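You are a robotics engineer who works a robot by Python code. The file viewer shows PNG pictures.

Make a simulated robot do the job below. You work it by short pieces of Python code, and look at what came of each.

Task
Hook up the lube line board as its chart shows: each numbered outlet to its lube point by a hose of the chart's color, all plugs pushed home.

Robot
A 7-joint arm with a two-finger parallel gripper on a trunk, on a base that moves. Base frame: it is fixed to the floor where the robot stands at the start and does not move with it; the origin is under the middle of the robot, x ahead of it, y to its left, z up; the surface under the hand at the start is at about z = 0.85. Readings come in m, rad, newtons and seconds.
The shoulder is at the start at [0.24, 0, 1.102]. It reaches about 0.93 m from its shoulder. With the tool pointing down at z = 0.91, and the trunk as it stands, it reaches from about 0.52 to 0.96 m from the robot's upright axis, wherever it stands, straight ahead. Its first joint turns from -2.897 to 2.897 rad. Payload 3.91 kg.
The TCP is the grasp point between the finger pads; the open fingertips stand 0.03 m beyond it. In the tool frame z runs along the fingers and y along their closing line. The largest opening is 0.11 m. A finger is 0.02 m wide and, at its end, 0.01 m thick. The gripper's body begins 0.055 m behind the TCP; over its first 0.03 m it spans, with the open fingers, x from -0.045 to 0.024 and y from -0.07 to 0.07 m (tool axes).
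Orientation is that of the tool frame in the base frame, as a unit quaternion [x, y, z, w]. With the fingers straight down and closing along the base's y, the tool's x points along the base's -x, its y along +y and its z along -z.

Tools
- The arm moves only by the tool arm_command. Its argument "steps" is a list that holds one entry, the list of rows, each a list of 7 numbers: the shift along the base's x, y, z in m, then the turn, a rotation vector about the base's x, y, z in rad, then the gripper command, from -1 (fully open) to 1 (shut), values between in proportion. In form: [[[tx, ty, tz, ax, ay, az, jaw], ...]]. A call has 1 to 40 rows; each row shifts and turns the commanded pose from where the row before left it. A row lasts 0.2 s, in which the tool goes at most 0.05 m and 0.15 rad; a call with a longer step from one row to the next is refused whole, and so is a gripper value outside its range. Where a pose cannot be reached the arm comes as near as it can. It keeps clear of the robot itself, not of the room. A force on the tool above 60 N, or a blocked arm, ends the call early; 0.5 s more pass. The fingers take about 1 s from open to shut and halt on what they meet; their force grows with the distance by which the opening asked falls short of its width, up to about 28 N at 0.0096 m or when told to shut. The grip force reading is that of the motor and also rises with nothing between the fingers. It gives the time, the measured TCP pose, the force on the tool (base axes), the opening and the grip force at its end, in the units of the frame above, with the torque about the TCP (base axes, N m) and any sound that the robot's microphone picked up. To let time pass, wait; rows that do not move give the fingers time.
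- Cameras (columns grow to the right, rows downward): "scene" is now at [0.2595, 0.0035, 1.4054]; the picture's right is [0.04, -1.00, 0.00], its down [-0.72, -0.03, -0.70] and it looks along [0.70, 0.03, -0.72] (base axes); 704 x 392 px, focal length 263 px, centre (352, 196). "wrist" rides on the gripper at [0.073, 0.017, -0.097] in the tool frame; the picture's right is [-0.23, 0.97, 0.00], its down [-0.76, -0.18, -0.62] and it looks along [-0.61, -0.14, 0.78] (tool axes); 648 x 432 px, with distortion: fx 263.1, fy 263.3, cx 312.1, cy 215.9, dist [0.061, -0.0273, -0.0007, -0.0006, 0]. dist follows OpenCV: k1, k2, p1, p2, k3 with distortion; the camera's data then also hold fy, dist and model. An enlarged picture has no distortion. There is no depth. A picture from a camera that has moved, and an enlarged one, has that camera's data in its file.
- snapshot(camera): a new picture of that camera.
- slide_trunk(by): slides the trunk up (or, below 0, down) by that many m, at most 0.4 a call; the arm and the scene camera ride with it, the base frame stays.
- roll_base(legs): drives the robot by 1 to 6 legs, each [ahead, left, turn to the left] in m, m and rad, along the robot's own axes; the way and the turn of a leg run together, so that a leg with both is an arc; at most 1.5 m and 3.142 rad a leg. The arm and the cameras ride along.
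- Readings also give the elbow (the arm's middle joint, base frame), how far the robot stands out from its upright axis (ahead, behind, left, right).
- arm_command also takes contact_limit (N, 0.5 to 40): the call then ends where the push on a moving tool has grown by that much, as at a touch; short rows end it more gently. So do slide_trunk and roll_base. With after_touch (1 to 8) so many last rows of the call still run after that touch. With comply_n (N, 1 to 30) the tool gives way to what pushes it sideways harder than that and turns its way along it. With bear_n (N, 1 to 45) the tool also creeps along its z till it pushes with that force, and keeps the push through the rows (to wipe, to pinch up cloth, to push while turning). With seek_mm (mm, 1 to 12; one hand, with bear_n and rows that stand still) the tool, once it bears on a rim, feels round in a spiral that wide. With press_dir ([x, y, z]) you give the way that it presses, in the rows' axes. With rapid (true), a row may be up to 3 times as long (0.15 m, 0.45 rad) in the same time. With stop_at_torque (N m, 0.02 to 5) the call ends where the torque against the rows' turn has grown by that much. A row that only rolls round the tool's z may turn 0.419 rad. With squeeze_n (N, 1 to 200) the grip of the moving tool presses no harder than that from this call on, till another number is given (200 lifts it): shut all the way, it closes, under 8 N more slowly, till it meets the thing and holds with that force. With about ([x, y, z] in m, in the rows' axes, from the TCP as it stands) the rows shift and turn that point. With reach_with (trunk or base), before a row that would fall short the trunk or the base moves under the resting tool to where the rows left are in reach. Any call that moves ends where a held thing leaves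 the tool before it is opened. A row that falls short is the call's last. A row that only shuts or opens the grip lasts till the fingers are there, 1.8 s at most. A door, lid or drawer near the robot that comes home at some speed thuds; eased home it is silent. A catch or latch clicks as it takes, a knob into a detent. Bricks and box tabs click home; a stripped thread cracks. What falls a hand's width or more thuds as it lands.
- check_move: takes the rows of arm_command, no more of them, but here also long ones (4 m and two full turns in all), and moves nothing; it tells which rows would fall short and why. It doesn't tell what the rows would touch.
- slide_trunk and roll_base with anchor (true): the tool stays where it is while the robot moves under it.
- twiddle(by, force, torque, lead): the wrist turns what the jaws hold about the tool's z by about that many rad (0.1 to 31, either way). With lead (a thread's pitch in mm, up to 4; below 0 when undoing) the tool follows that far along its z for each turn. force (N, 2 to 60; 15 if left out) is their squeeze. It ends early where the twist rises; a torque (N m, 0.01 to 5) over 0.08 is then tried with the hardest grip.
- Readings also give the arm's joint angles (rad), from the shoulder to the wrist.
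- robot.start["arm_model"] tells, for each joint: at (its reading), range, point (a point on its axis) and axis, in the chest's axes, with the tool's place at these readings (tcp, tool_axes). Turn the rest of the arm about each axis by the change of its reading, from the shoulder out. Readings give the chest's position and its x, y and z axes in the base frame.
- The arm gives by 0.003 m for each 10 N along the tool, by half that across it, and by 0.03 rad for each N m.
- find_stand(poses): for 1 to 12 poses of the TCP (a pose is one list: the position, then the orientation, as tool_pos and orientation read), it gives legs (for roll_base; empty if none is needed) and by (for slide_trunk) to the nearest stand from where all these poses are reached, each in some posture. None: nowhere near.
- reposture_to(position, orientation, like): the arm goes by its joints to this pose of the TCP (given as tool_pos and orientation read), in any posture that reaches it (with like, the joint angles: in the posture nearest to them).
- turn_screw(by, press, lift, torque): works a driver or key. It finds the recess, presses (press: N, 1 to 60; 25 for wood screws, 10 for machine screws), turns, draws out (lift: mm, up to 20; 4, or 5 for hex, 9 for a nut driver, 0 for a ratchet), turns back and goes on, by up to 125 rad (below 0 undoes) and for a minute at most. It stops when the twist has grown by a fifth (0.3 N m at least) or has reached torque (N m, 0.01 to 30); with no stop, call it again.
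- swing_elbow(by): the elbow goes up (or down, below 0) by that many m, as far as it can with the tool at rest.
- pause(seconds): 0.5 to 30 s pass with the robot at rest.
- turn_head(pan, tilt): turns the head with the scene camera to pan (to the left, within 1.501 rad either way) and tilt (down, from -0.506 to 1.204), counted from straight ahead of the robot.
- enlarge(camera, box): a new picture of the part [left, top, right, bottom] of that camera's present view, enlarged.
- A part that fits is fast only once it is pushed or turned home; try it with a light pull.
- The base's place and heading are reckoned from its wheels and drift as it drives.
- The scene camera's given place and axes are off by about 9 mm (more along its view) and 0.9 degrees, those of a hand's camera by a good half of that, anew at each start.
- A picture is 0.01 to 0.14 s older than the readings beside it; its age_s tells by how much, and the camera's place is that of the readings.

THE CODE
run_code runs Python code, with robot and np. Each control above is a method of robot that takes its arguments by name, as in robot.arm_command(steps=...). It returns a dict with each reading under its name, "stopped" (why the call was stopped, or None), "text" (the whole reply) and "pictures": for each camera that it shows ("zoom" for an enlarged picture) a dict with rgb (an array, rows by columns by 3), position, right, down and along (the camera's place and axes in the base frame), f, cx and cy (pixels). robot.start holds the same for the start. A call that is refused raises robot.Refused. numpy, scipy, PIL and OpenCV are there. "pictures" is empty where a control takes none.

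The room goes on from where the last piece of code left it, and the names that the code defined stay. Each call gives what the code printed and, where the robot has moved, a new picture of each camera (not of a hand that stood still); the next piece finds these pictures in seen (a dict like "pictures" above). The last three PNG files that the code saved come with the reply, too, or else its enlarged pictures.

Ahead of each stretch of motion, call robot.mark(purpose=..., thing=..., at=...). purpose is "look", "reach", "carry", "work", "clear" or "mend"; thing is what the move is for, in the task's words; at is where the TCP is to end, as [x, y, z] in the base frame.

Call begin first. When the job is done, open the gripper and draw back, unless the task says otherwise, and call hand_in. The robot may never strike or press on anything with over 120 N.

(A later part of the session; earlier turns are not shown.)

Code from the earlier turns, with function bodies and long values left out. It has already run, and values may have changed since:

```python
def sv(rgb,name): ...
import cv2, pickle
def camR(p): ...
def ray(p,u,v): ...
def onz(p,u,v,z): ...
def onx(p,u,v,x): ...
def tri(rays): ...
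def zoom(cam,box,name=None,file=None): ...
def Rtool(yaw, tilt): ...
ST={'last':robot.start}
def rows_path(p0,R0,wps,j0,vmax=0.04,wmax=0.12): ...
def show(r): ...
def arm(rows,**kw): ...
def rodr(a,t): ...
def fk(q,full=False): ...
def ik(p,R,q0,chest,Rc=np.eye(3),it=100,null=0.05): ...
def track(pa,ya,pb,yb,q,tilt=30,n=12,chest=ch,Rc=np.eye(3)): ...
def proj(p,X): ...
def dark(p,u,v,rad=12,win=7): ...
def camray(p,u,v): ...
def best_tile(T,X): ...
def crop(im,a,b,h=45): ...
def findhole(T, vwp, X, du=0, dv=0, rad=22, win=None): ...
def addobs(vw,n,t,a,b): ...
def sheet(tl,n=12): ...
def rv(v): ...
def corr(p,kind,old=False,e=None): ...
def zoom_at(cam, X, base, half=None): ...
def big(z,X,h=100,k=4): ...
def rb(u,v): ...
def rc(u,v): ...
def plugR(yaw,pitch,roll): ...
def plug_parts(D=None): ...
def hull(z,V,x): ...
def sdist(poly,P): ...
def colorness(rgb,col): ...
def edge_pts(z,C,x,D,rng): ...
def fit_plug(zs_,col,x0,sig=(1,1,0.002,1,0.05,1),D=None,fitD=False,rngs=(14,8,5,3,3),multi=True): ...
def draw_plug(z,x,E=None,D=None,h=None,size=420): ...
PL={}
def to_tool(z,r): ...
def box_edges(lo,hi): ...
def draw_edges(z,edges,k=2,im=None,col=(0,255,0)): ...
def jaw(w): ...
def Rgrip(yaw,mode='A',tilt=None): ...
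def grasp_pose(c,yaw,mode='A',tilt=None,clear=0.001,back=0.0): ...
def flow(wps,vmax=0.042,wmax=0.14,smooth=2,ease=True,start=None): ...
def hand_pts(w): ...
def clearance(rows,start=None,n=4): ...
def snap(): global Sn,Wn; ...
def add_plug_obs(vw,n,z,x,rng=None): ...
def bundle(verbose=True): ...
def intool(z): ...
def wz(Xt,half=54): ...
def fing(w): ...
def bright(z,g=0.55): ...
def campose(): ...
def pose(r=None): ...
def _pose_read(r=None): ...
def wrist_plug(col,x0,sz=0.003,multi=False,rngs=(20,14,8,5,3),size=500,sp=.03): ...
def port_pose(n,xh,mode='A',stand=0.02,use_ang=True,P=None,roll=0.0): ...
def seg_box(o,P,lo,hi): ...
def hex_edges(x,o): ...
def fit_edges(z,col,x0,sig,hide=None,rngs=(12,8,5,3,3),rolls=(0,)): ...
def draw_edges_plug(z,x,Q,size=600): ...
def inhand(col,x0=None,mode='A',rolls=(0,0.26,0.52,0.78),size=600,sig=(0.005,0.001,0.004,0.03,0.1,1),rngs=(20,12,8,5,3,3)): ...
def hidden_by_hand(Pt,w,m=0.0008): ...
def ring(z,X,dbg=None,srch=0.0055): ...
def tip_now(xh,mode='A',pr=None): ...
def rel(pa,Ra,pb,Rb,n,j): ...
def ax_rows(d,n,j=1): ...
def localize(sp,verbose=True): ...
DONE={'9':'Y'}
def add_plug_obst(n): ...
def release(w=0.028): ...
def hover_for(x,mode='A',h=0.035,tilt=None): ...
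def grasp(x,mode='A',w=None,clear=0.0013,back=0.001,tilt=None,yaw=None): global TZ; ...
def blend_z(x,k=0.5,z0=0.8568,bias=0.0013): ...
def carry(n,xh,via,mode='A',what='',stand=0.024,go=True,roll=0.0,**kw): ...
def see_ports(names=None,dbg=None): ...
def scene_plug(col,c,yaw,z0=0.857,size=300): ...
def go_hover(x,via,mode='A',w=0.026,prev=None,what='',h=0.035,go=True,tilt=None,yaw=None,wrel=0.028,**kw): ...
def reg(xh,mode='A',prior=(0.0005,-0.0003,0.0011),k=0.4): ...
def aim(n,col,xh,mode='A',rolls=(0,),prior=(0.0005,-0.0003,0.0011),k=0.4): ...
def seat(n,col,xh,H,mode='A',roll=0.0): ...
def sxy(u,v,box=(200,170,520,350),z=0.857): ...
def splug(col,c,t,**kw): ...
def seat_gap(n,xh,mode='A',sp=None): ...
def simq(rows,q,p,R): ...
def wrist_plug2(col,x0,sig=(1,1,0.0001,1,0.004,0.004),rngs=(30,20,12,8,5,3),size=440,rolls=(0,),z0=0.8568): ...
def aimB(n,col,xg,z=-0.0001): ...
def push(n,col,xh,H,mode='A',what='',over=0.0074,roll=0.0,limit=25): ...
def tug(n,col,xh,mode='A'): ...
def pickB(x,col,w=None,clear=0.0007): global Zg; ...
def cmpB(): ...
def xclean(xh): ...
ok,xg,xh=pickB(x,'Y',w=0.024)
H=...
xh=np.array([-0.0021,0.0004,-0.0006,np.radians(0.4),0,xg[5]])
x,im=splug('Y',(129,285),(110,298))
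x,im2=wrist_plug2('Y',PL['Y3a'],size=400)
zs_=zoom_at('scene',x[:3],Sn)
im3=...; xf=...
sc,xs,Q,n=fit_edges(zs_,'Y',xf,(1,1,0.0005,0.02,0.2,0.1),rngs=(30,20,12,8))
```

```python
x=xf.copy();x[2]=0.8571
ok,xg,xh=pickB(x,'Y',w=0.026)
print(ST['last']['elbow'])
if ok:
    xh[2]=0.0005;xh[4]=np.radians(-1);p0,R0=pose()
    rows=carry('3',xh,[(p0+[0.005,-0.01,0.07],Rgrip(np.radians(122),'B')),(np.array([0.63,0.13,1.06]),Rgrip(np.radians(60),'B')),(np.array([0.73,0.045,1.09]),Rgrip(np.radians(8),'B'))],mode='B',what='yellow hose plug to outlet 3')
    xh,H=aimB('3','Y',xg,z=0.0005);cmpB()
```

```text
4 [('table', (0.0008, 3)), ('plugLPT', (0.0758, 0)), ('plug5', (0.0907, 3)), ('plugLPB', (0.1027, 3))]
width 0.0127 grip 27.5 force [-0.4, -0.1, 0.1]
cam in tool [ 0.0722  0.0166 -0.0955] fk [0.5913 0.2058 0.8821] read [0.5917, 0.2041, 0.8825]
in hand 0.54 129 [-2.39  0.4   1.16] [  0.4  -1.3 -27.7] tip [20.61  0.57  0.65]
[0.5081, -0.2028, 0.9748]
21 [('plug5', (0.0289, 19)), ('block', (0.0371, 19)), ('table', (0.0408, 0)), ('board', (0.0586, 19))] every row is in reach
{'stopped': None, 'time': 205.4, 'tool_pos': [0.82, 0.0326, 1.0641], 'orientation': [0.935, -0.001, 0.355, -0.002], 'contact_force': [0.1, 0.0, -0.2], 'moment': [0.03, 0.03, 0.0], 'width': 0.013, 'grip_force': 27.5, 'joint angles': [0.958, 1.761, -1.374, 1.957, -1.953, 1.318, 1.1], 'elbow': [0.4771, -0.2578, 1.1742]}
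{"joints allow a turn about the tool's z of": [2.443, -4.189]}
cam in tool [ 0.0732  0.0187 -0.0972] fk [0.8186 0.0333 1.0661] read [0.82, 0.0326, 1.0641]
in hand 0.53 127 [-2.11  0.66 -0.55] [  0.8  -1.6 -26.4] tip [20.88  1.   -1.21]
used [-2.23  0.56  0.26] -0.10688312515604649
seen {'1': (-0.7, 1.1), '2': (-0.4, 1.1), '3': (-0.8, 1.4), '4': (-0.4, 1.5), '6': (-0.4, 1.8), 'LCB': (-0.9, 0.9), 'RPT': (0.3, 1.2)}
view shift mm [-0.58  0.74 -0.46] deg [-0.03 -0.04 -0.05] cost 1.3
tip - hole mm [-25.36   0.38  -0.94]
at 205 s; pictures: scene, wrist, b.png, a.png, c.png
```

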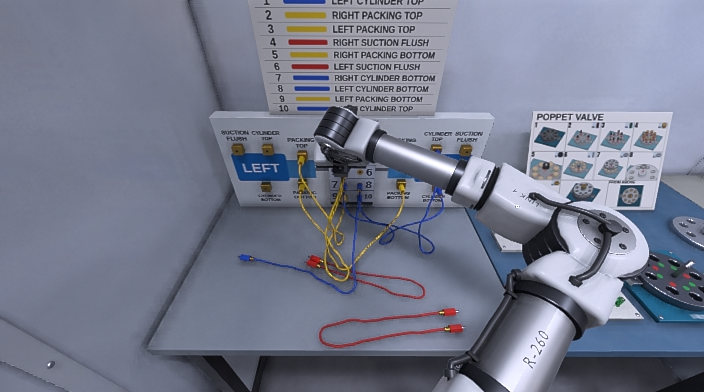

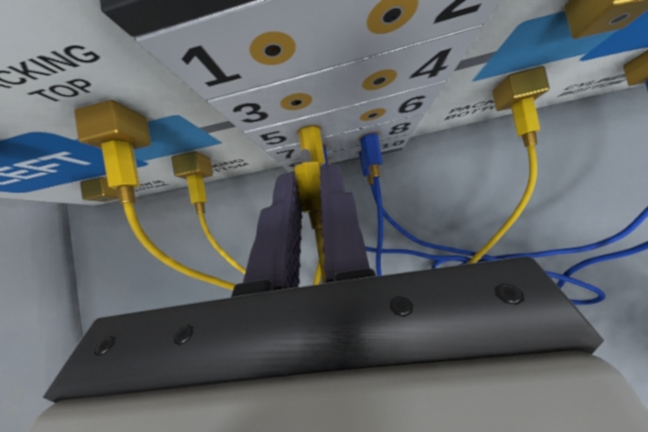

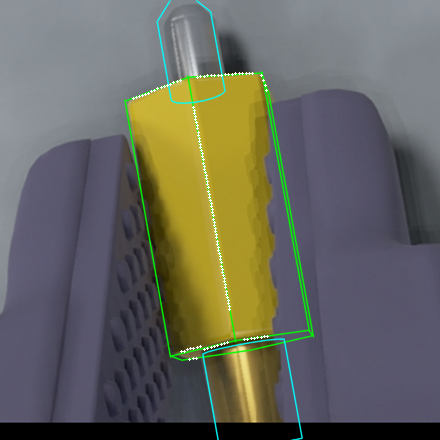

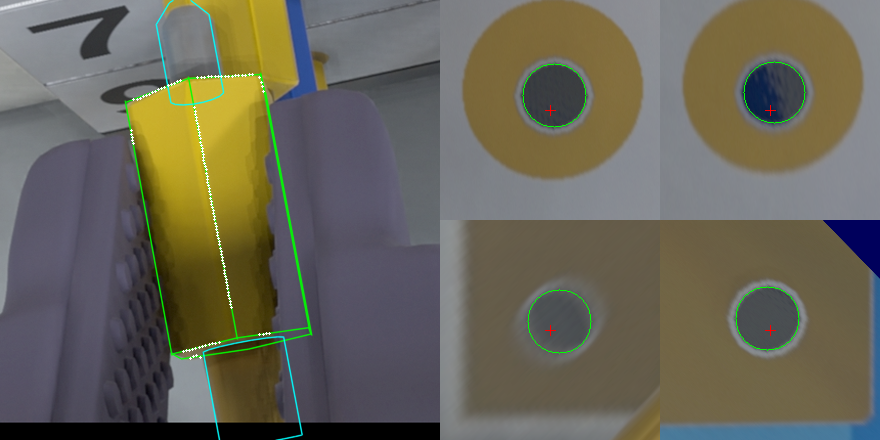

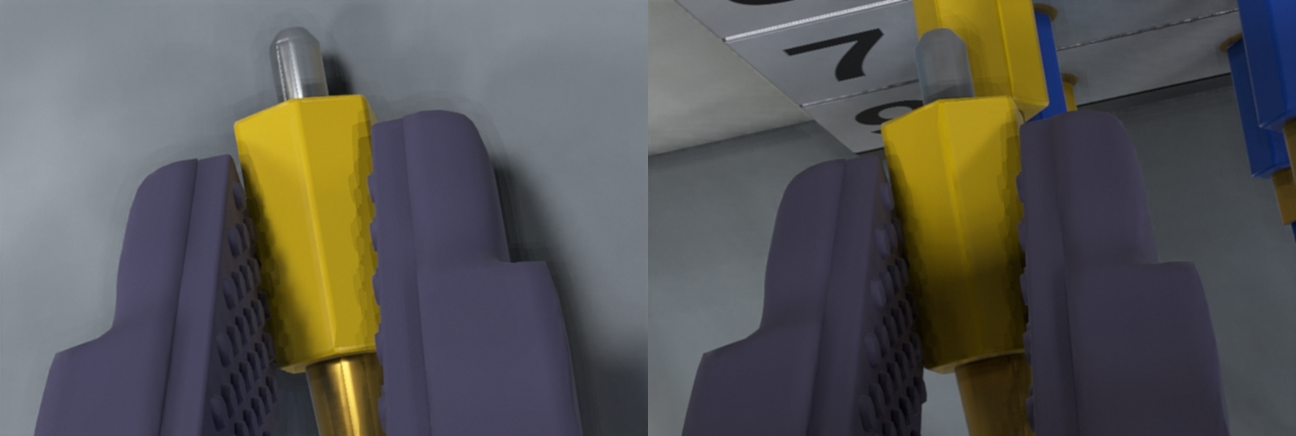

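```python
xh[2]=0.0004;xh[4]=np.radians(-0.7)
seat('3','Y',xh,H,'B');sv(zoom('scene',[225,215,405,335])['rgb'],'c.png')
```

```text
push: None [-20.2, -1.8, -1.6] [-19.18, -1.58, -1.47] heard snap
cam in tool [ 0.0717  0.0162 -0.0949] fk [0.8559 0.0333 1.0679] read [0.8551, 0.0319, 1.0692]
in hand 0.55 115 [-1.71  0.4   0.82] [  0.4   2.8 -26.4] tip [21.26  0.57  1.95]
seen {'1': (0.3, -0.8), '2': (0.2, -0.5), '4': (0.1, -0.8), '6': (-0.0, -1.0), 'RPT': (-0.4, -0.8)}
view shift mm [ 0.09 -0.4   0.31] deg [ 0.07 -0.01  0.  ] cost 0.3
face-port mm (by size) [0.65 0.19 2.22] gap on axis mm -1.15 miss 0.44
tug -9.1 [2.17, 0.82, -0.06] None None
cam in tool [ 0.0737  0.0174 -0.0955] fk [0.8552 0.0328 1.0674] read [0.8544, 0.0324, 1.0675]
in hand 0.56 132 [-2.32  0.3   0.09] [  0.4  -0.8 -27.8] tip [20.68  0.47 -0.25]
seen {'1': (-0.4, 2.7), '2': (0.6, 2.6), '4': (0.6, 3.6), '6': (0.3, 4.7), 'RPT': (2.2, 2.9)}
view shift mm [-0.78 -0.18 -0.25] deg [0.1  0.02 0.09] cost 1.0
face-port mm (by size) [0.01 0.14 0.8 ] gap on axis mm -0.2 miss 0.23
SEATED 3
at 210 s; pictures: scene, wrist, a.png, b.png, c.png
```

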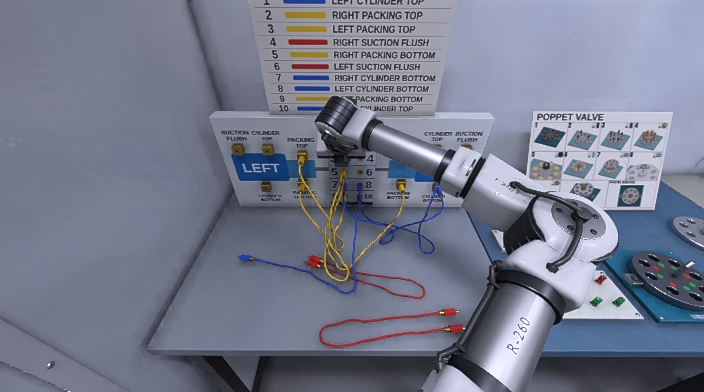

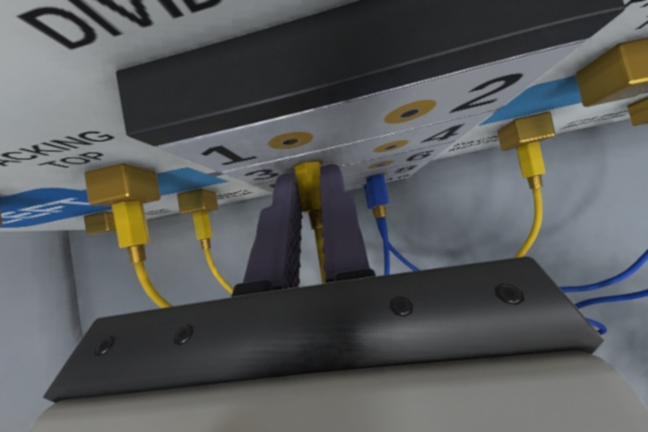

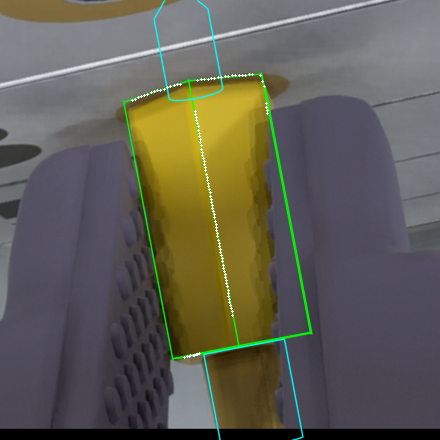

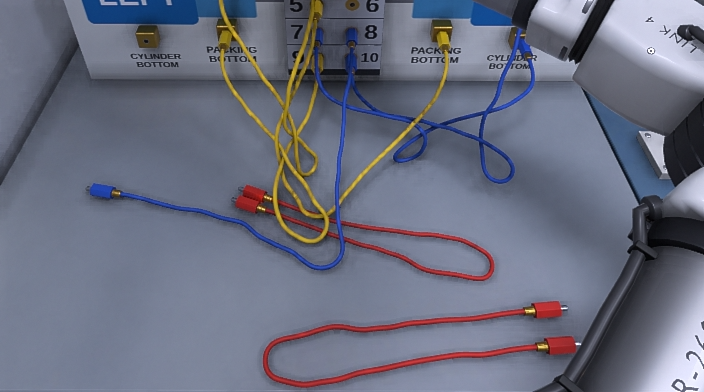

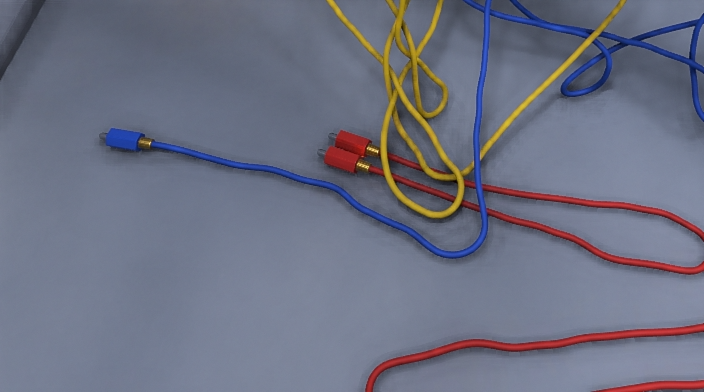

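```python
z=zoom_at('scene',[0.69,0.09,0.857],Sn)
for n,c,t in [('R1a',(254,192),(236,186)),('R1b',(247,205),(229,198))]:
    a,b=sxy(*c),sxy(*t);sc,xe,Q,k=fit_edges(z,'R',[*a,np.radians(69),0,0],(1,1,1e-4,1,0.004,0.004),rngs=(60,40,25,12));PL[n]=xe;print(n,sc,k,xe[:3],np.degrees(xe[3:]))
    globals()['im'+n]=draw_edges_plug(z,xe,Q,450)
sv(np.hstack([imR1a,imR1b]),'a.png');sv(cv2.resize(z['rgb'],None,fx=1.6,fy=1.6,interpolation=cv2.INTER_CUBIC),'b.png')
d=PL['R1a'][:3]-PL['R1b'][:3];y=PL['R1b'][3];print('along',d@[np.cos(y),np.sin(y),0],'lateral',d@[-np.sin(y),np.cos(y),0])
```

```text
R1a 0.40949883160282907 64 [0.6946 0.1011 0.857 ] [68.2028 -0.0002 -0.0323]
R1b 0.3565045799264592 64 [0.6793 0.1074 0.857 ] [69.8546 -0.0001 -0.0202]
along -0.0005932535911846712 lateral -0.016510124627231008
at 210 s; pictures: a.png, b.png
```

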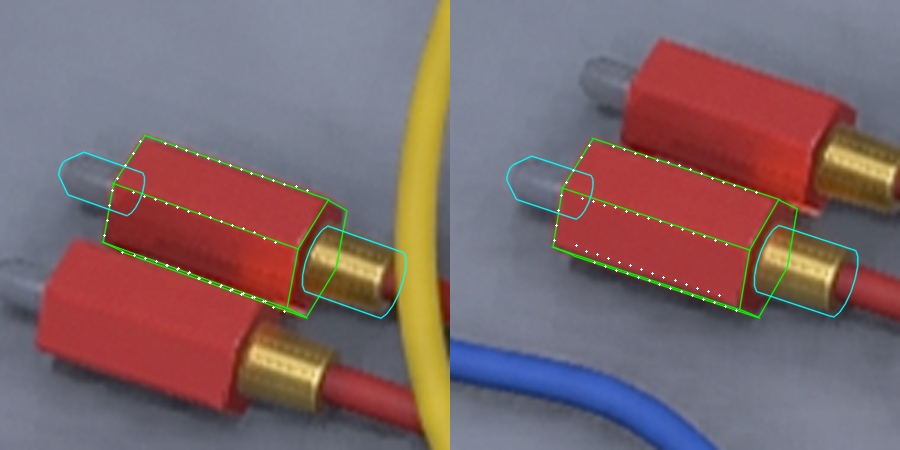

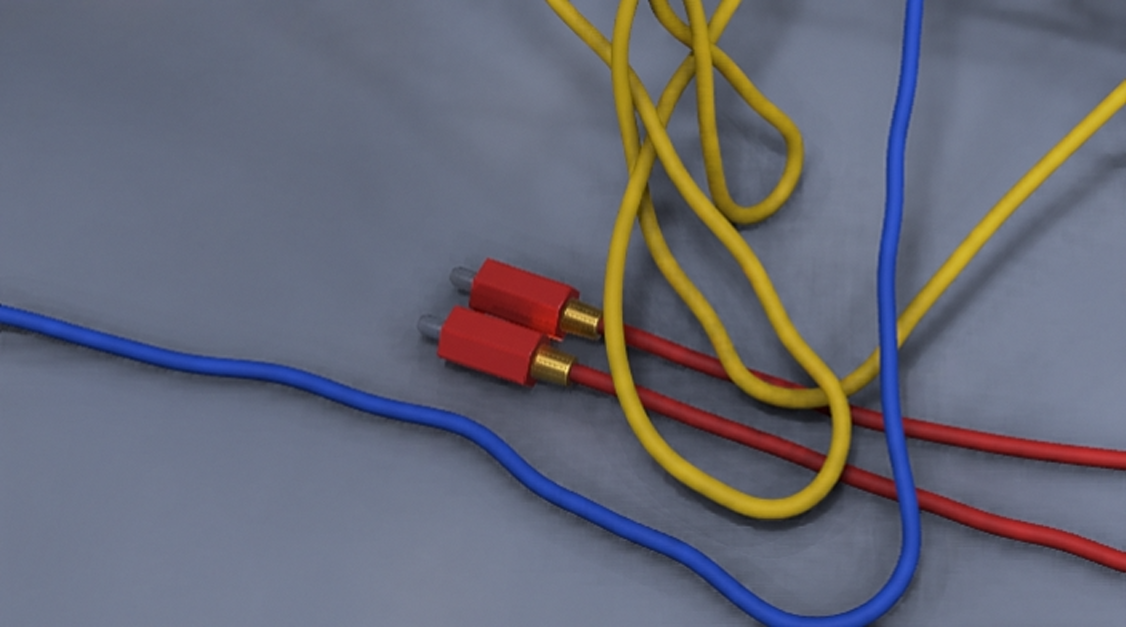

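```python
x,im=splug('B',(101,192),(84,189));PL['B1a']=x
rows=go_hover(x,[([0.70,0.17,1.10],Rgrip(np.radians(40),'B'))],mode='B',w=0.028,prev='3',what='free plug of the blue hose from outlet 8')
x,im2=wrist_plug2('B',PL['B1a'],size=400);xf,im3=wrist_plug2('B',x,sig=(1,1,0.01,1,0.05,0.2),rngs=(8,5,3,3),size=400);sv(np.hstack([cv2.resize(im,(400,400)),im2,im3]),'a.png')
```

```text
scene plug 0.22 48 [0.6964 0.283  0.857 ] [79.4 -0.  -0.1]
16 [('table', (0.036, 13)), ('block', (0.038, 0)), ('plugLPT', (0.0593, 2)), ('board', (0.0595, 0))] every row is in reach
released 0.0276 [0.0, -0.1, -0.5] None
{'stopped': None, 'time': 214.1, 'tool_pos': [0.692, 0.2657, 0.9151], 'orientation': [0.724, 0.601, 0.26, -0.217], 'contact_force': [0.4, 0.2, -0.8], 'moment': [-0.01, -0.03, 0.0], 'width': 0.0276, 'grip_force': 0.0, 'joint angles': [0.719, 1.398, -1.524, 2.002, -1.635, 0.995, -0.113], 'elbow': [0.5325, -0.1969, 1.037]}
{"joints allow a turn about the tool's z of": [3.142, -2.793]}
cam in tool [ 0.0708  0.0167 -0.0973] fk [0.6914 0.2652 0.9149] read [0.692, 0.2657, 0.9151]
plug 0.6 220 [0.6978 0.2814 0.8568] [79.5 -0.  -2.1]
plug 0.6 239 [0.6978 0.2814 0.8564] [79.9 -2.3 -2.3]
at 214 s; pictures: scene, wrist, a.png
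```

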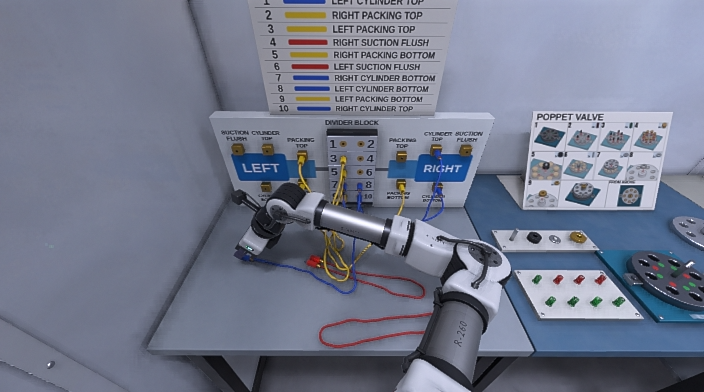

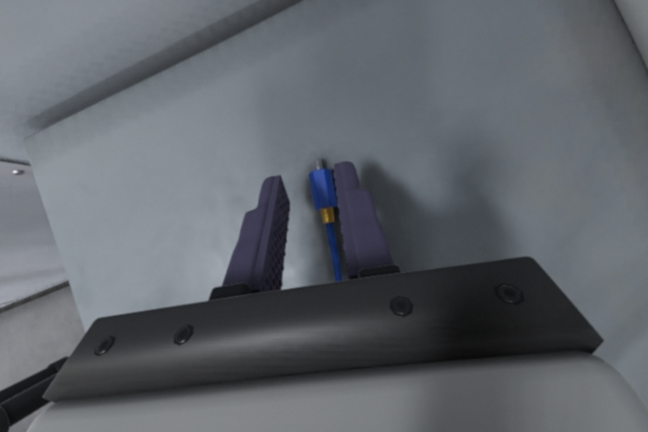

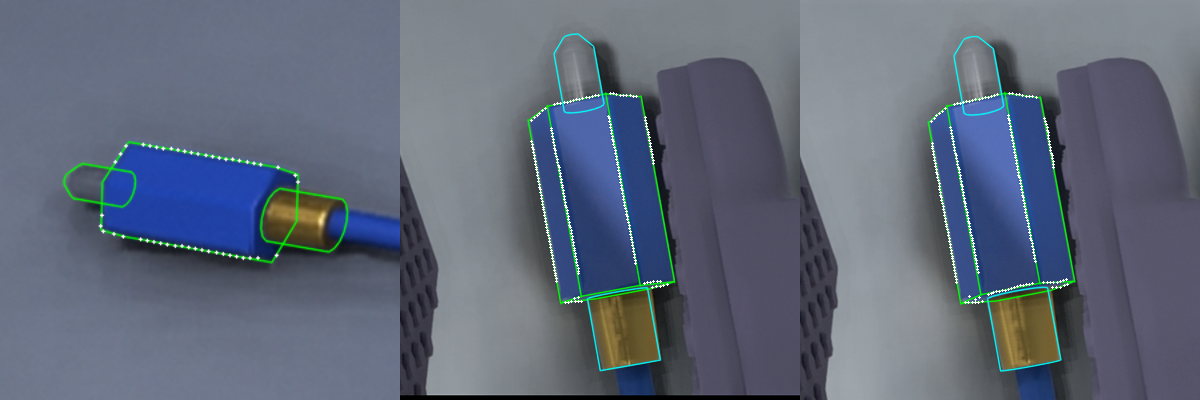

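```python
ok,xg,xh=pickB(x,'B')
if ok:
    p0,R0=pose()
    rows=carry('LCB',xh,[(p0+[0.0,-0.005,0.07],Rgrip(np.radians(68),'B')),(np.array([0.745,0.265,1.0]),Rgrip(np.radians(15),'B'))],mode='B',what='blue hose plug to LEFT CYLINDER BOTTOM')
    xh,H=aimB('LCB','B',xg,z=-0.0005);cmpB()
```

```text
4 [('table', (0.0005, 3)), ('plugLPB', (0.102, 3)), ('plugLPT', (0.1026, 2)), ('wall', (0.1148, 3))]
width 0.0147 grip 27.7 force [-1.0, 1.1, 0.1]
cam in tool [ 0.0714  0.0172 -0.0963] fk [0.695  0.2657 0.8812] read [0.6947, 0.2655, 0.8816]
in hand 0.6 223 [-1.04  0.78 -3.21] [0.6 0.1 2.9] tip [21.96  1.   -3.18]
13 [('fitLCB', (0.0394, 11)), ('table', (0.0414, 0)), ('fitLCT', (0.0522, 11)), ('board', (0.0607, 11))] every row is in reach
{'stopped': None, 'time': 219.6, 'tool_pos': [0.8179, 0.265, 0.962], 'orientation': [0.941, -0.003, 0.339, 0.001], 'contact_force': [0.0, -0.5, -1.0], 'moment': [0.0, 0.01, -0.01], 'width': 0.0147, 'grip_force': 27.6, 'joint angles': [0.358, 1.571, -1.511, 1.74, -2.244, 1.511, 1.407], 'elbow': [0.5901, -0.0849, 1.0998]}
{"joints allow a turn about the tool's z of": [2.094, -4.712]}
cam in tool [ 0.0719  0.0175 -0.0975] fk [0.8174 0.2645 0.9644] read [0.8179, 0.265, 0.962]
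in hand 0.61 228 [-1.27  0.64 -2.75] [ 0.7  0.3 -4.8] tip [21.72  0.93 -2.65]
used [-1.51  0.45 -1.16] 0.05716042998587673
seen {'LCB': (0.3, -1.8)}
view shift mm [ 0.61 -0.09  0.25] deg [-0.   -0.04 -0.01] cost 0.2
tip - hole mm [-26.04   0.72   0.08]
at 220 s; pictures: scene, wrist, b.png, a.png, c.png
```

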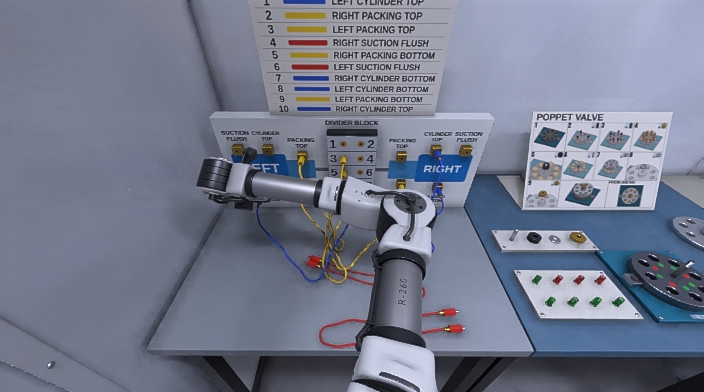

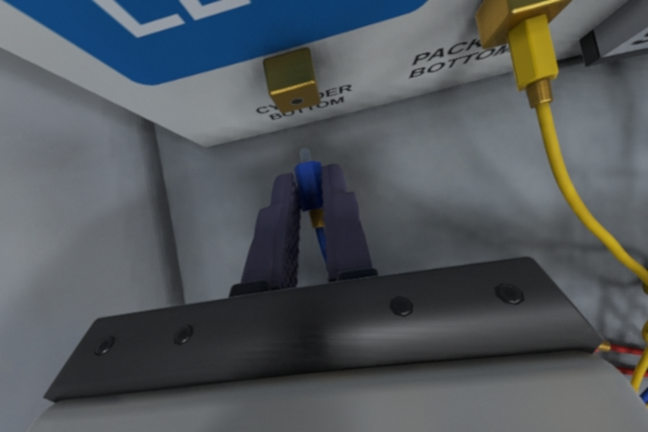

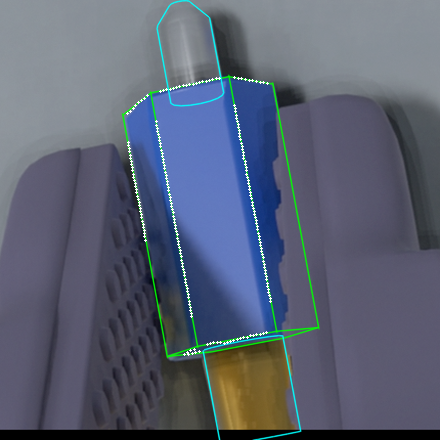

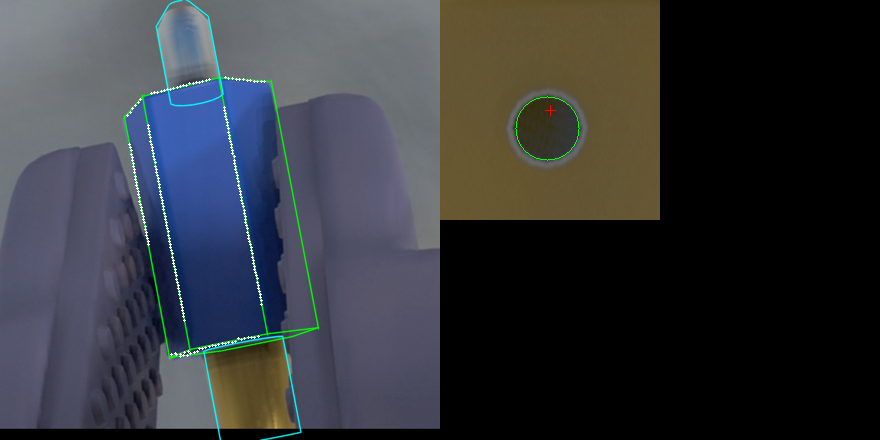

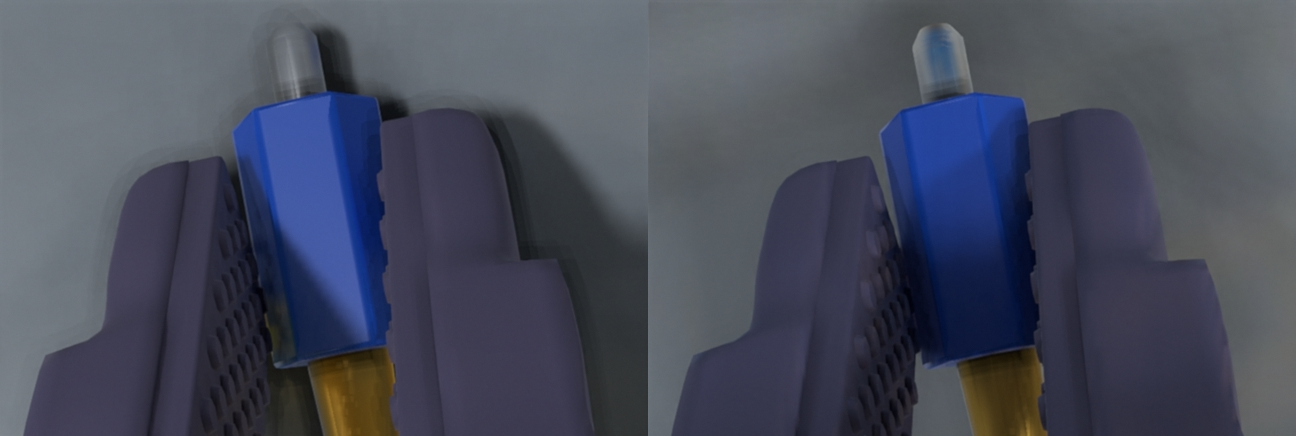

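```python
seat('LCB','B',xh,H,'B');sv(zoom('scene',[265,225,445,345])['rgb'],'c.png')
```

```text
push: None [-17.9, -4.0, 0.6] [-17.75, -3.42, 1.38] heard snap
cam in tool [ 0.0715  0.0172 -0.0962] fk [0.8544 0.2634 0.9638] read [0.8533, 0.2639, 0.9641]
in hand 0.63 215 [-1.29  0.56 -2.66] [ 0.4  1.  -4.9] tip [21.7   0.74 -2.27]
seen {}
face-port mm (by size) [-1.02  0.21 -0.94] gap on axis mm 1.23 miss 0.1
tug -8.6 [2.63, 0.22, 1.78] None None
cam in tool [ 0.072   0.0173 -0.097 ] fk [0.8542 0.2627 0.9625] read [0.8532, 0.2637, 0.9619]
in hand 0.63 215 [-1.27  0.58 -2.7 ] [ 0.4  1.  -4.9] tip [21.72  0.75 -2.3 ]
seen {}
face-port mm (by size) [-0.69 -0.22 -1.63] gap on axis mm 1.08 miss 0.41
at 224 s; pictures: scene, wrist, a.png, b.png, c.png
```

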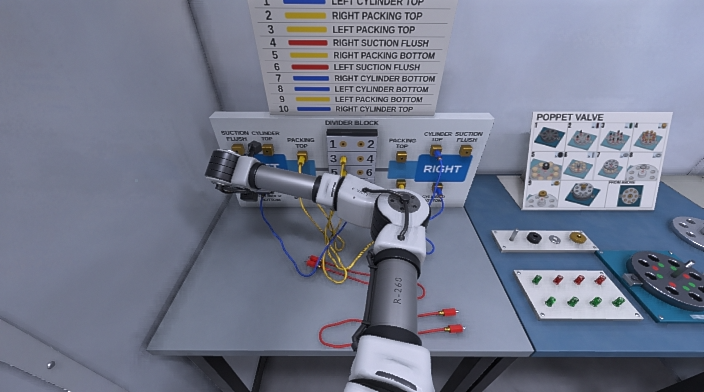

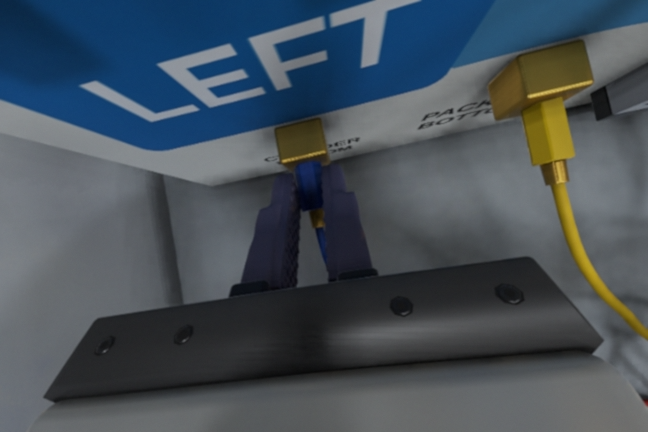

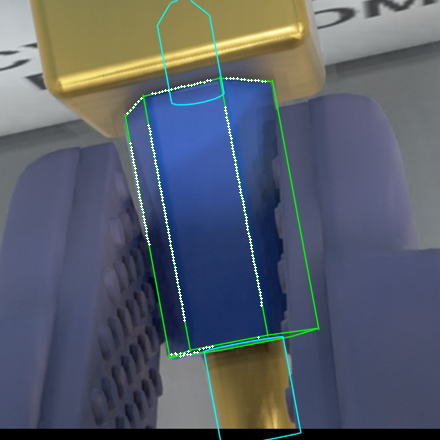

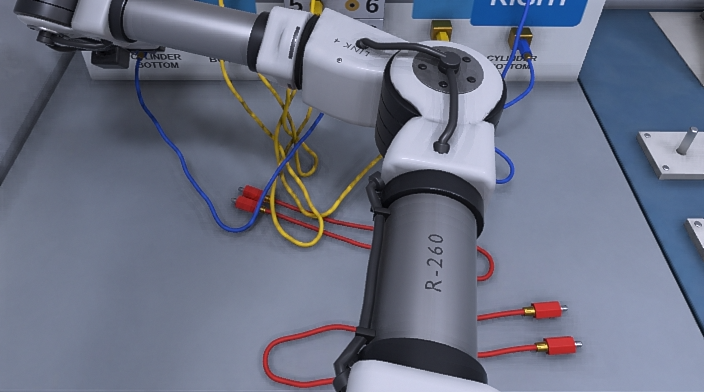

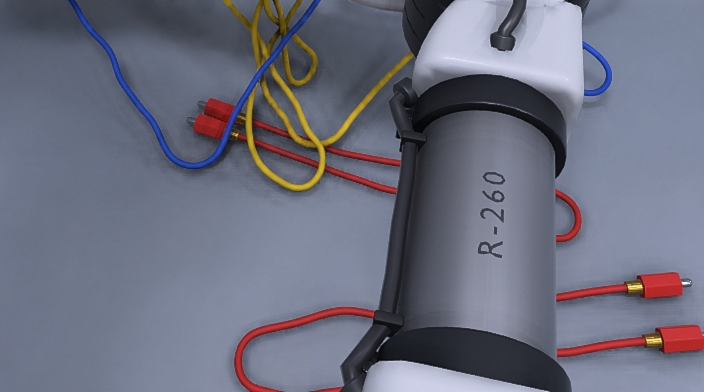

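```python
DONE['LCB']='B'
a,b=sxy(422,269,z=0.8525),sxy(468,278,z=0.8525);print(a,b,sxy(492,265,z=0.8525),sxy(445,238,z=0.8525))
c=(a+b)/2;yaw=np.arctan2(a[1]-b[1],a[0]-b[0]);print(c,np.degrees(yaw))
xp=np.r_[c,yaw,0,0]
rows=go_hover(xp,[([0.70,0.20,1.06],Rgrip(np.radians(15),'B',32)),([0.62,0.02,1.07],Rgrip(np.radians(50),'B',15))],mode='B',w=0.024,prev='LCB',what='red hose that lies under the loops',tilt=0.01)
sv(zoom('wrist',[160,60,460,260])['rgb'],'a.png')
```

```text
[ 0.6027 -0.0879  0.8525] [ 0.5929 -0.1355  0.8525] [ 0.6082 -0.1639  0.8525] [ 0.6408 -0.1179  0.8525]
[ 0.5978 -0.1117  0.8525] 78.33237441803414
18 [('table', (0.036, 15)), ('fitLCB', (0.0596, 0)), ('plugLPT', (0.0652, 0)), ('board', (0.0703, 0))] every row is in reach
released 0.0286 [0.3, 0.0, -0.2] None
{'stopped': None, 'time': 228.7, 'tool_pos': [0.5982, -0.1103, 0.9148], 'orientation': [0.775, 0.631, -0.003, 0.003], 'contact_force': [0.4, -0.1, 0.9], 'moment': [-0.02, -0.01, -0.02], 'width': 0.0248, 'grip_force': 0.1, 'joint angles': [1.442, 1.545, -1.491, 2.241, -1.546, 1.658, -0.55], 'elbow': [0.3292, -0.3455, 1.0897]}
{"joints allow a turn about the tool's z of": [3.491, -2.443]}
cam in tool [ 0.0721  0.0178 -0.097 ] fk [ 0.5985 -0.1125  0.9149] read [0.5982, -0.1103, 0.9148]
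at 229 s; pictures: scene, wrist, a.png
```

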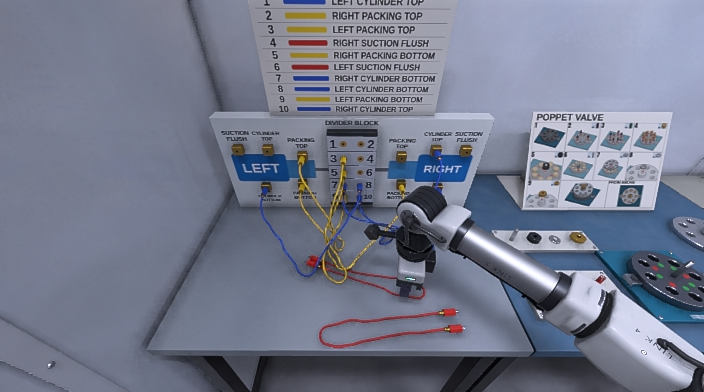

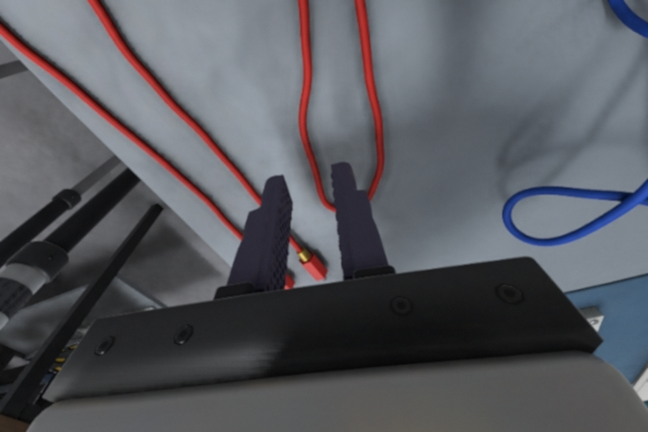

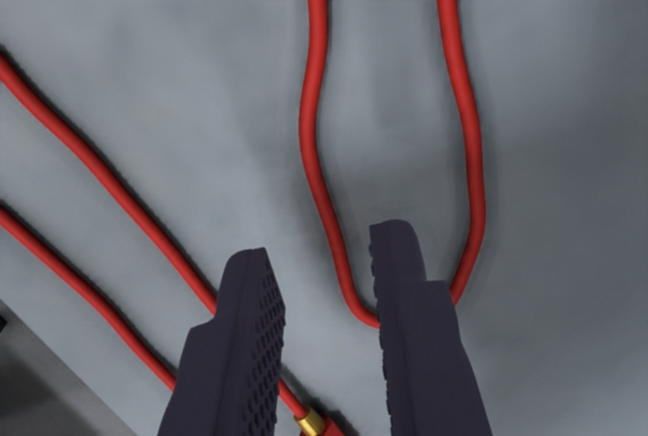

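```python
Wc=corr(Wn,'W');m=colorness(Wn['rgb'],'R')>0.4;pts=[]
for v in range(100,200,8):
    us=np.where(m[v,295:332])[0]
    if len(us): pts.append(onz(Wc,295+us.mean()+0.5,v+0.5,0.8525))
pts=np.array(pts);print(pts)
sel=pts[np.abs(pts[:,1]+0.115)<0.014];k=np.polyfit(sel[:,1],sel[:,0],1);c=np.array([np.polyval(k,-0.115),-0.115,0.8525]);yaw=np.arctan2(1,k[0]);print(c,np.degrees(yaw))
TZ=0.8498;gp,gR=grasp_pose(c,yaw,'B',0.01,clear=0.0005);TZ=0.85
rows=flow([(gp+[0,0,0.015],gR,jaw(0.02)),(gp,gR,jaw(0.018),0.6)],vmax=0.018,smooth=1)
r=arm(rows,contact_limit=4);print(r['stopped'],r['contact_force'],r['tool_pos'])
r=arm([[0,0,0,0,0,0,1]],squeeze_n=10);print(r['width'],r['grip_force'],r['contact_force']);snap()
sv(bright(wz([0,0,0.03],70),0.7)['rgb'],'a.png')
```

```text
[[ 0.6098 -0.079   0.8525]
 [ 0.6071 -0.0826  0.8525]
 [ 0.6046 -0.0865  0.8525]
 [ 0.6026 -0.0907  0.8525]
 [ 0.601  -0.0954  0.8525]
 [ 0.5999 -0.1005  0.8525]
 [ 0.5991 -0.106   0.8525]
 [ 0.5985 -0.1119  0.8525]
 [ 0.5977 -0.1179  0.8525]
 [ 0.5964 -0.124   0.8525]
 [ 0.5954 -0.1306  0.8525]
 [ 0.5941 -0.1373  0.8525]
 [ 0.593  -0.1445  0.8525]]
[ 0.5979 -0.115   0.8525] 81.47862509901078
None [0.2, 0.4, 0.1] [0.5979, -0.114, 0.8808]
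0.0042 11.7 [0.5, 0.5, -0.4]
cam in tool [ 0.073   0.0152 -0.0958] fk [ 0.5974 -0.1148  0.88  ] read [0.5979, -0.114, 0.8808]
at 233 s; pictures: scene, wrist, a.png
```

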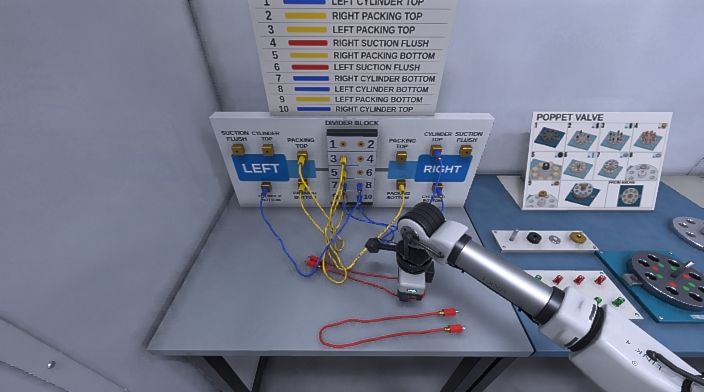

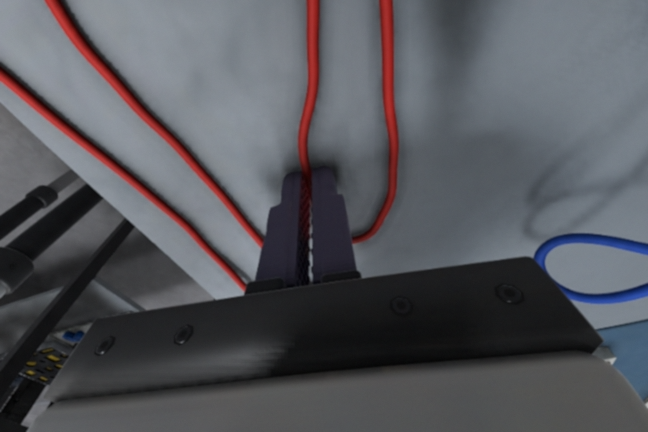

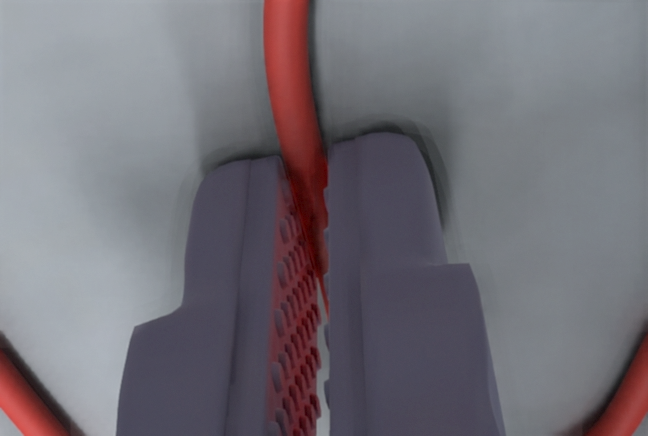

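```python
p0,R0=pose();end=np.array([0.592,-0.315,p0[2]+0.03])
rows=flow([(p0+[0.002,-0.03,0.022],R0,1),(np.array([0.603,-0.23,p0[2]+0.03]),R0,1),(end,R0,1)],vmax=0.022)
print(len(rows),robot.check_move(steps=[rows])['text'])
robot.mark(purpose='carry',thing='red hose out from under the loops',at=list(map(float,end)))
r=arm(rows);show(r);snap();sv(zoom('scene',[290,225,530,360])['rgb'],'a.png')
```

```text
12 every row is in reach
{'stopped': None, 'time': 235.4, 'tool_pos': [0.5926, -0.3149, 0.9103], 'orientation': [0.758, 0.652, 0.0, 0.001], 'contact_force': [0.4, -0.2, -0.2], 'moment': [0.0, -0.02, -0.01], 'width': 0.0042, 'grip_force': 10.9, 'joint angles': [1.702, 1.541, -1.51, 1.899, -1.58, 1.639, -1.206], 'elbow': [0.2335, -0.3559, 1.0934]}
{"joints allow a turn about the tool's z of": [4.189, -1.745]}
cam in tool [ 0.0715  0.0169 -0.0973] fk [ 0.5922 -0.3151  0.91  ] read [0.5926, -0.3149, 0.9103]
at 235 s; pictures: scene, wrist, a.png
```

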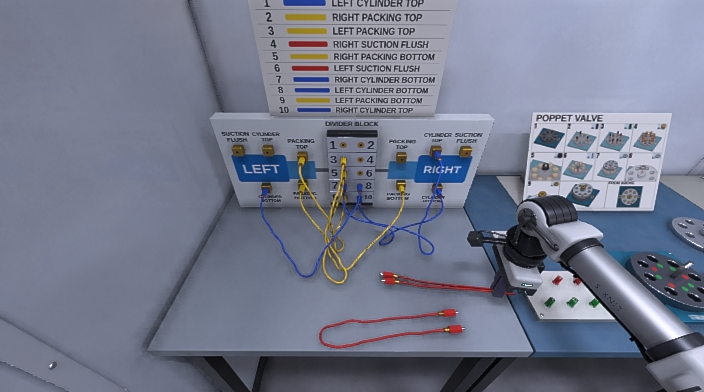

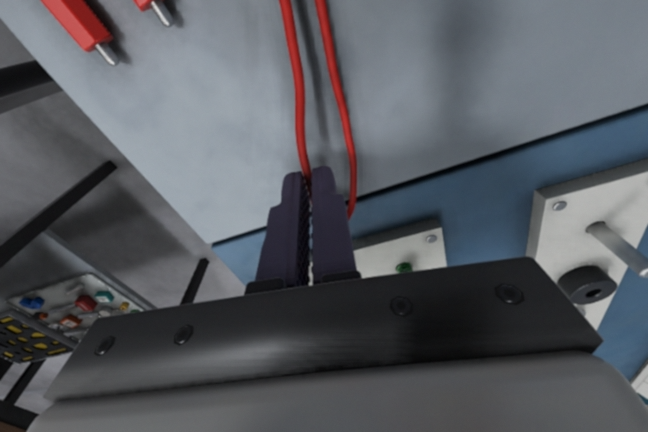

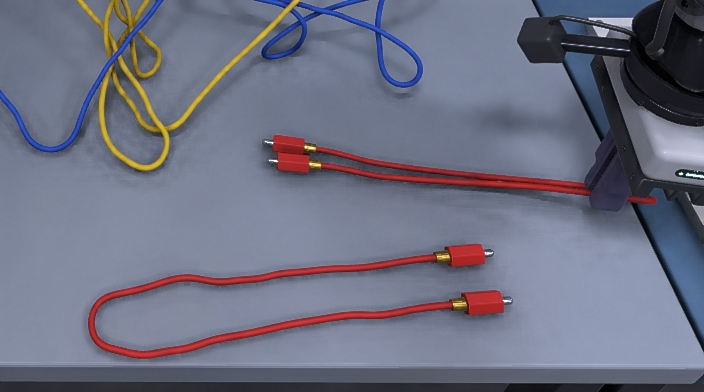

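```python
BOX=(290,225,530,360)
def two_red(pix,box,yaw=80,size=450):
    out=[];ims=[]
    for c in pix:
        a=sxy(*c,box=box);z=zoom_at('scene',a,Sn);sc,xe,Q,k=fit_edges(z,'R',[*a,np.radians(yaw),0,0],(1,1,1e-4,1,0.004,0.2),rngs=(60,40,25,12));print(round(sc,2),k,xe[:3],np.degrees(xe[3:]).round(1));out.append(xe);ims.append(draw_edges_plug(z,xe,Q,size))
    d=out[0][:3]-out[1][:3];y=out[1][3];print('along',d@[np.cos(y),np.sin(y),0],'lateral',d@[-np.sin(y),np.cos(y),0]);sv(np.hstack(ims),'a.png');sv(cv2.resize(z['rgb'],None,fx=1.6,fy=1.6,interpolation=cv2.INTER_CUBIC),'b.png');return out
xa,xb=two_red([(288,145),(293,163)],BOX)
```

```text
0 0 [ 0.6513 -0.0827  0.857 ] [80.  0.  0.]
0 0 [ 0.634  -0.0852  0.857 ] [80.  0.  0.]
along 0.005448403862590741 lateral -0.01660805476748261
at 235 s; pictures: a.png, b.png
```

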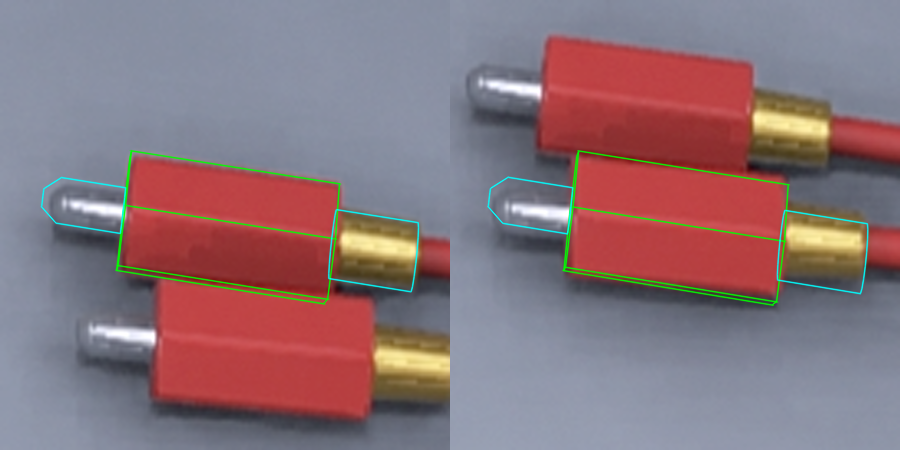

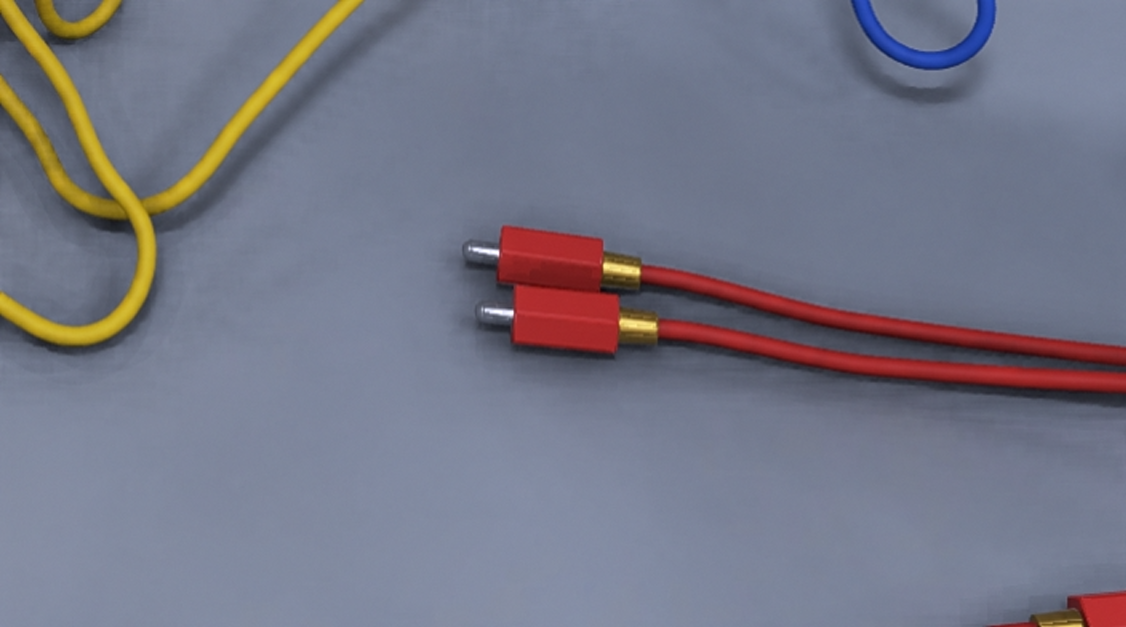

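```python
p0,R0=pose();end=np.array([0.592,-0.305,p0[2]-0.015])
rows=flow([(end,rv([0,0,np.radians(-135)])@R0,1)],wmax=0.14)
print(len(rows),robot.check_move(steps=[rows])['text'])
robot.mark(purpose='work',thing='draw one red plug back from the other',at=list(map(float,end)))
r=arm(rows);show(r);snap();sv(zoom('scene',BOX)['rgb'],'a.png')
```

```text
19 every row is in reach
{'stopped': None, 'time': 239.6, 'tool_pos': [0.5921, -0.302, 0.8967], 'orientation': [0.892, -0.451, 0.002, 0.0], 'contact_force': [0.2, -0.3, -1.0], 'moment': [0.01, 0.0, 0.03], 'width': 0.0042, 'grip_force': 11.9, 'joint angles': [1.698, 1.515, -1.513, 1.934, -1.604, 1.642, 1.185], 'elbow': [0.2375, -0.3561, 1.0738]}
{"joints allow a turn about the tool's z of": [1.745, -4.189]}
cam in tool [ 0.0742  0.0169 -0.0959] fk [ 0.5925 -0.3016  0.8952] read [0.5921, -0.302, 0.8967]
at 240 s; pictures: scene, wrist, a.png
```

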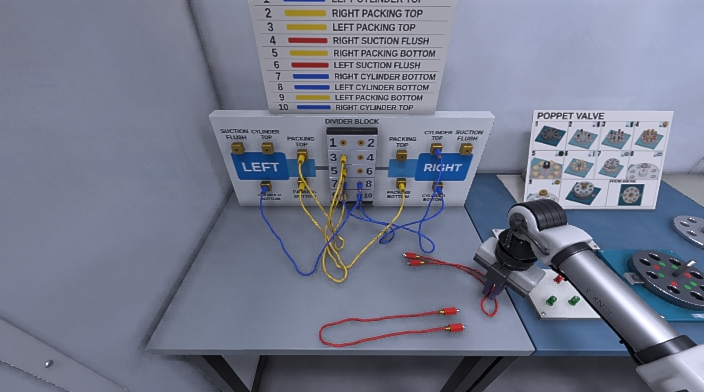

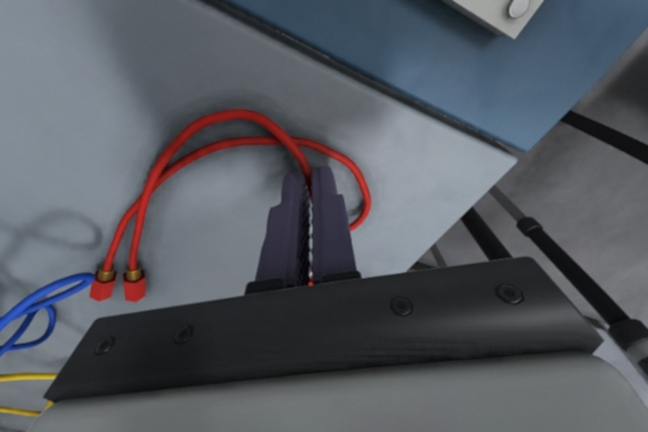

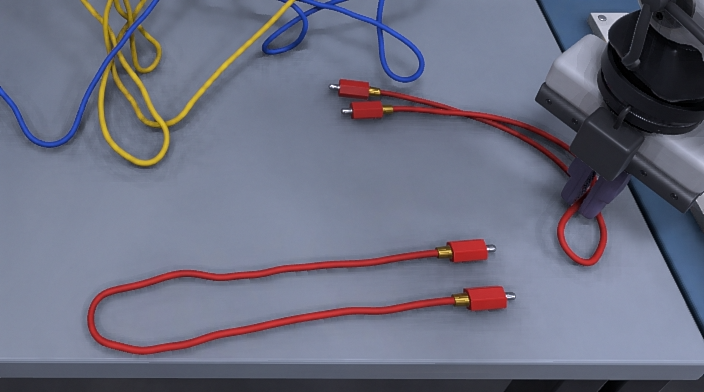

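```python
def two_red(pix,box,yaw=80,size=450):
    out=[];ims=[]
    for c in pix:
        a=sxy(*c,box=box);z=zoom_at('scene',a,Sn)
        cc,xe,D,E,k=min((fit_plug([z],'R',[*a,np.radians(yaw+d),0,0],sig=(1,1,1e-4,1,.02,.05),multi=False,rngs=(8,5,3,3)) for d in(-8,0,8)),key=lambda b:b[0]);print(round(cc,2),k,xe[:3],np.degrees(xe[3:]).round(1));out.append(xe);ims.append(draw_plug(z,xe,E[0],size=size))
    d=out[0][:3]-out[1][:3];y=out[1][3];print('along',d@[np.cos(y),np.sin(y),0],'lateral',d@[-np.sin(y),np.cos(y),0]);sv(np.hstack(ims),'a.png');sv(cv2.resize(z['rgb'],None,fx=1.6,fy=1.6,interpolation=cv2.INTER_CUBIC),'b.png');return out
xa,xb=two_red([(354,88),(367,110)],BOX,yaw=85)
```

```text
0.25 46 [ 0.7052 -0.1466  0.857 ] [81.9 -0.1  0.5]
0.21 50 [ 0.6829 -0.1537  0.857 ] [94.   0.  -0.3]
along 0.005544454838258146 lateral -0.02272616534449115
at 240 s; pictures: a.png, b.png
```

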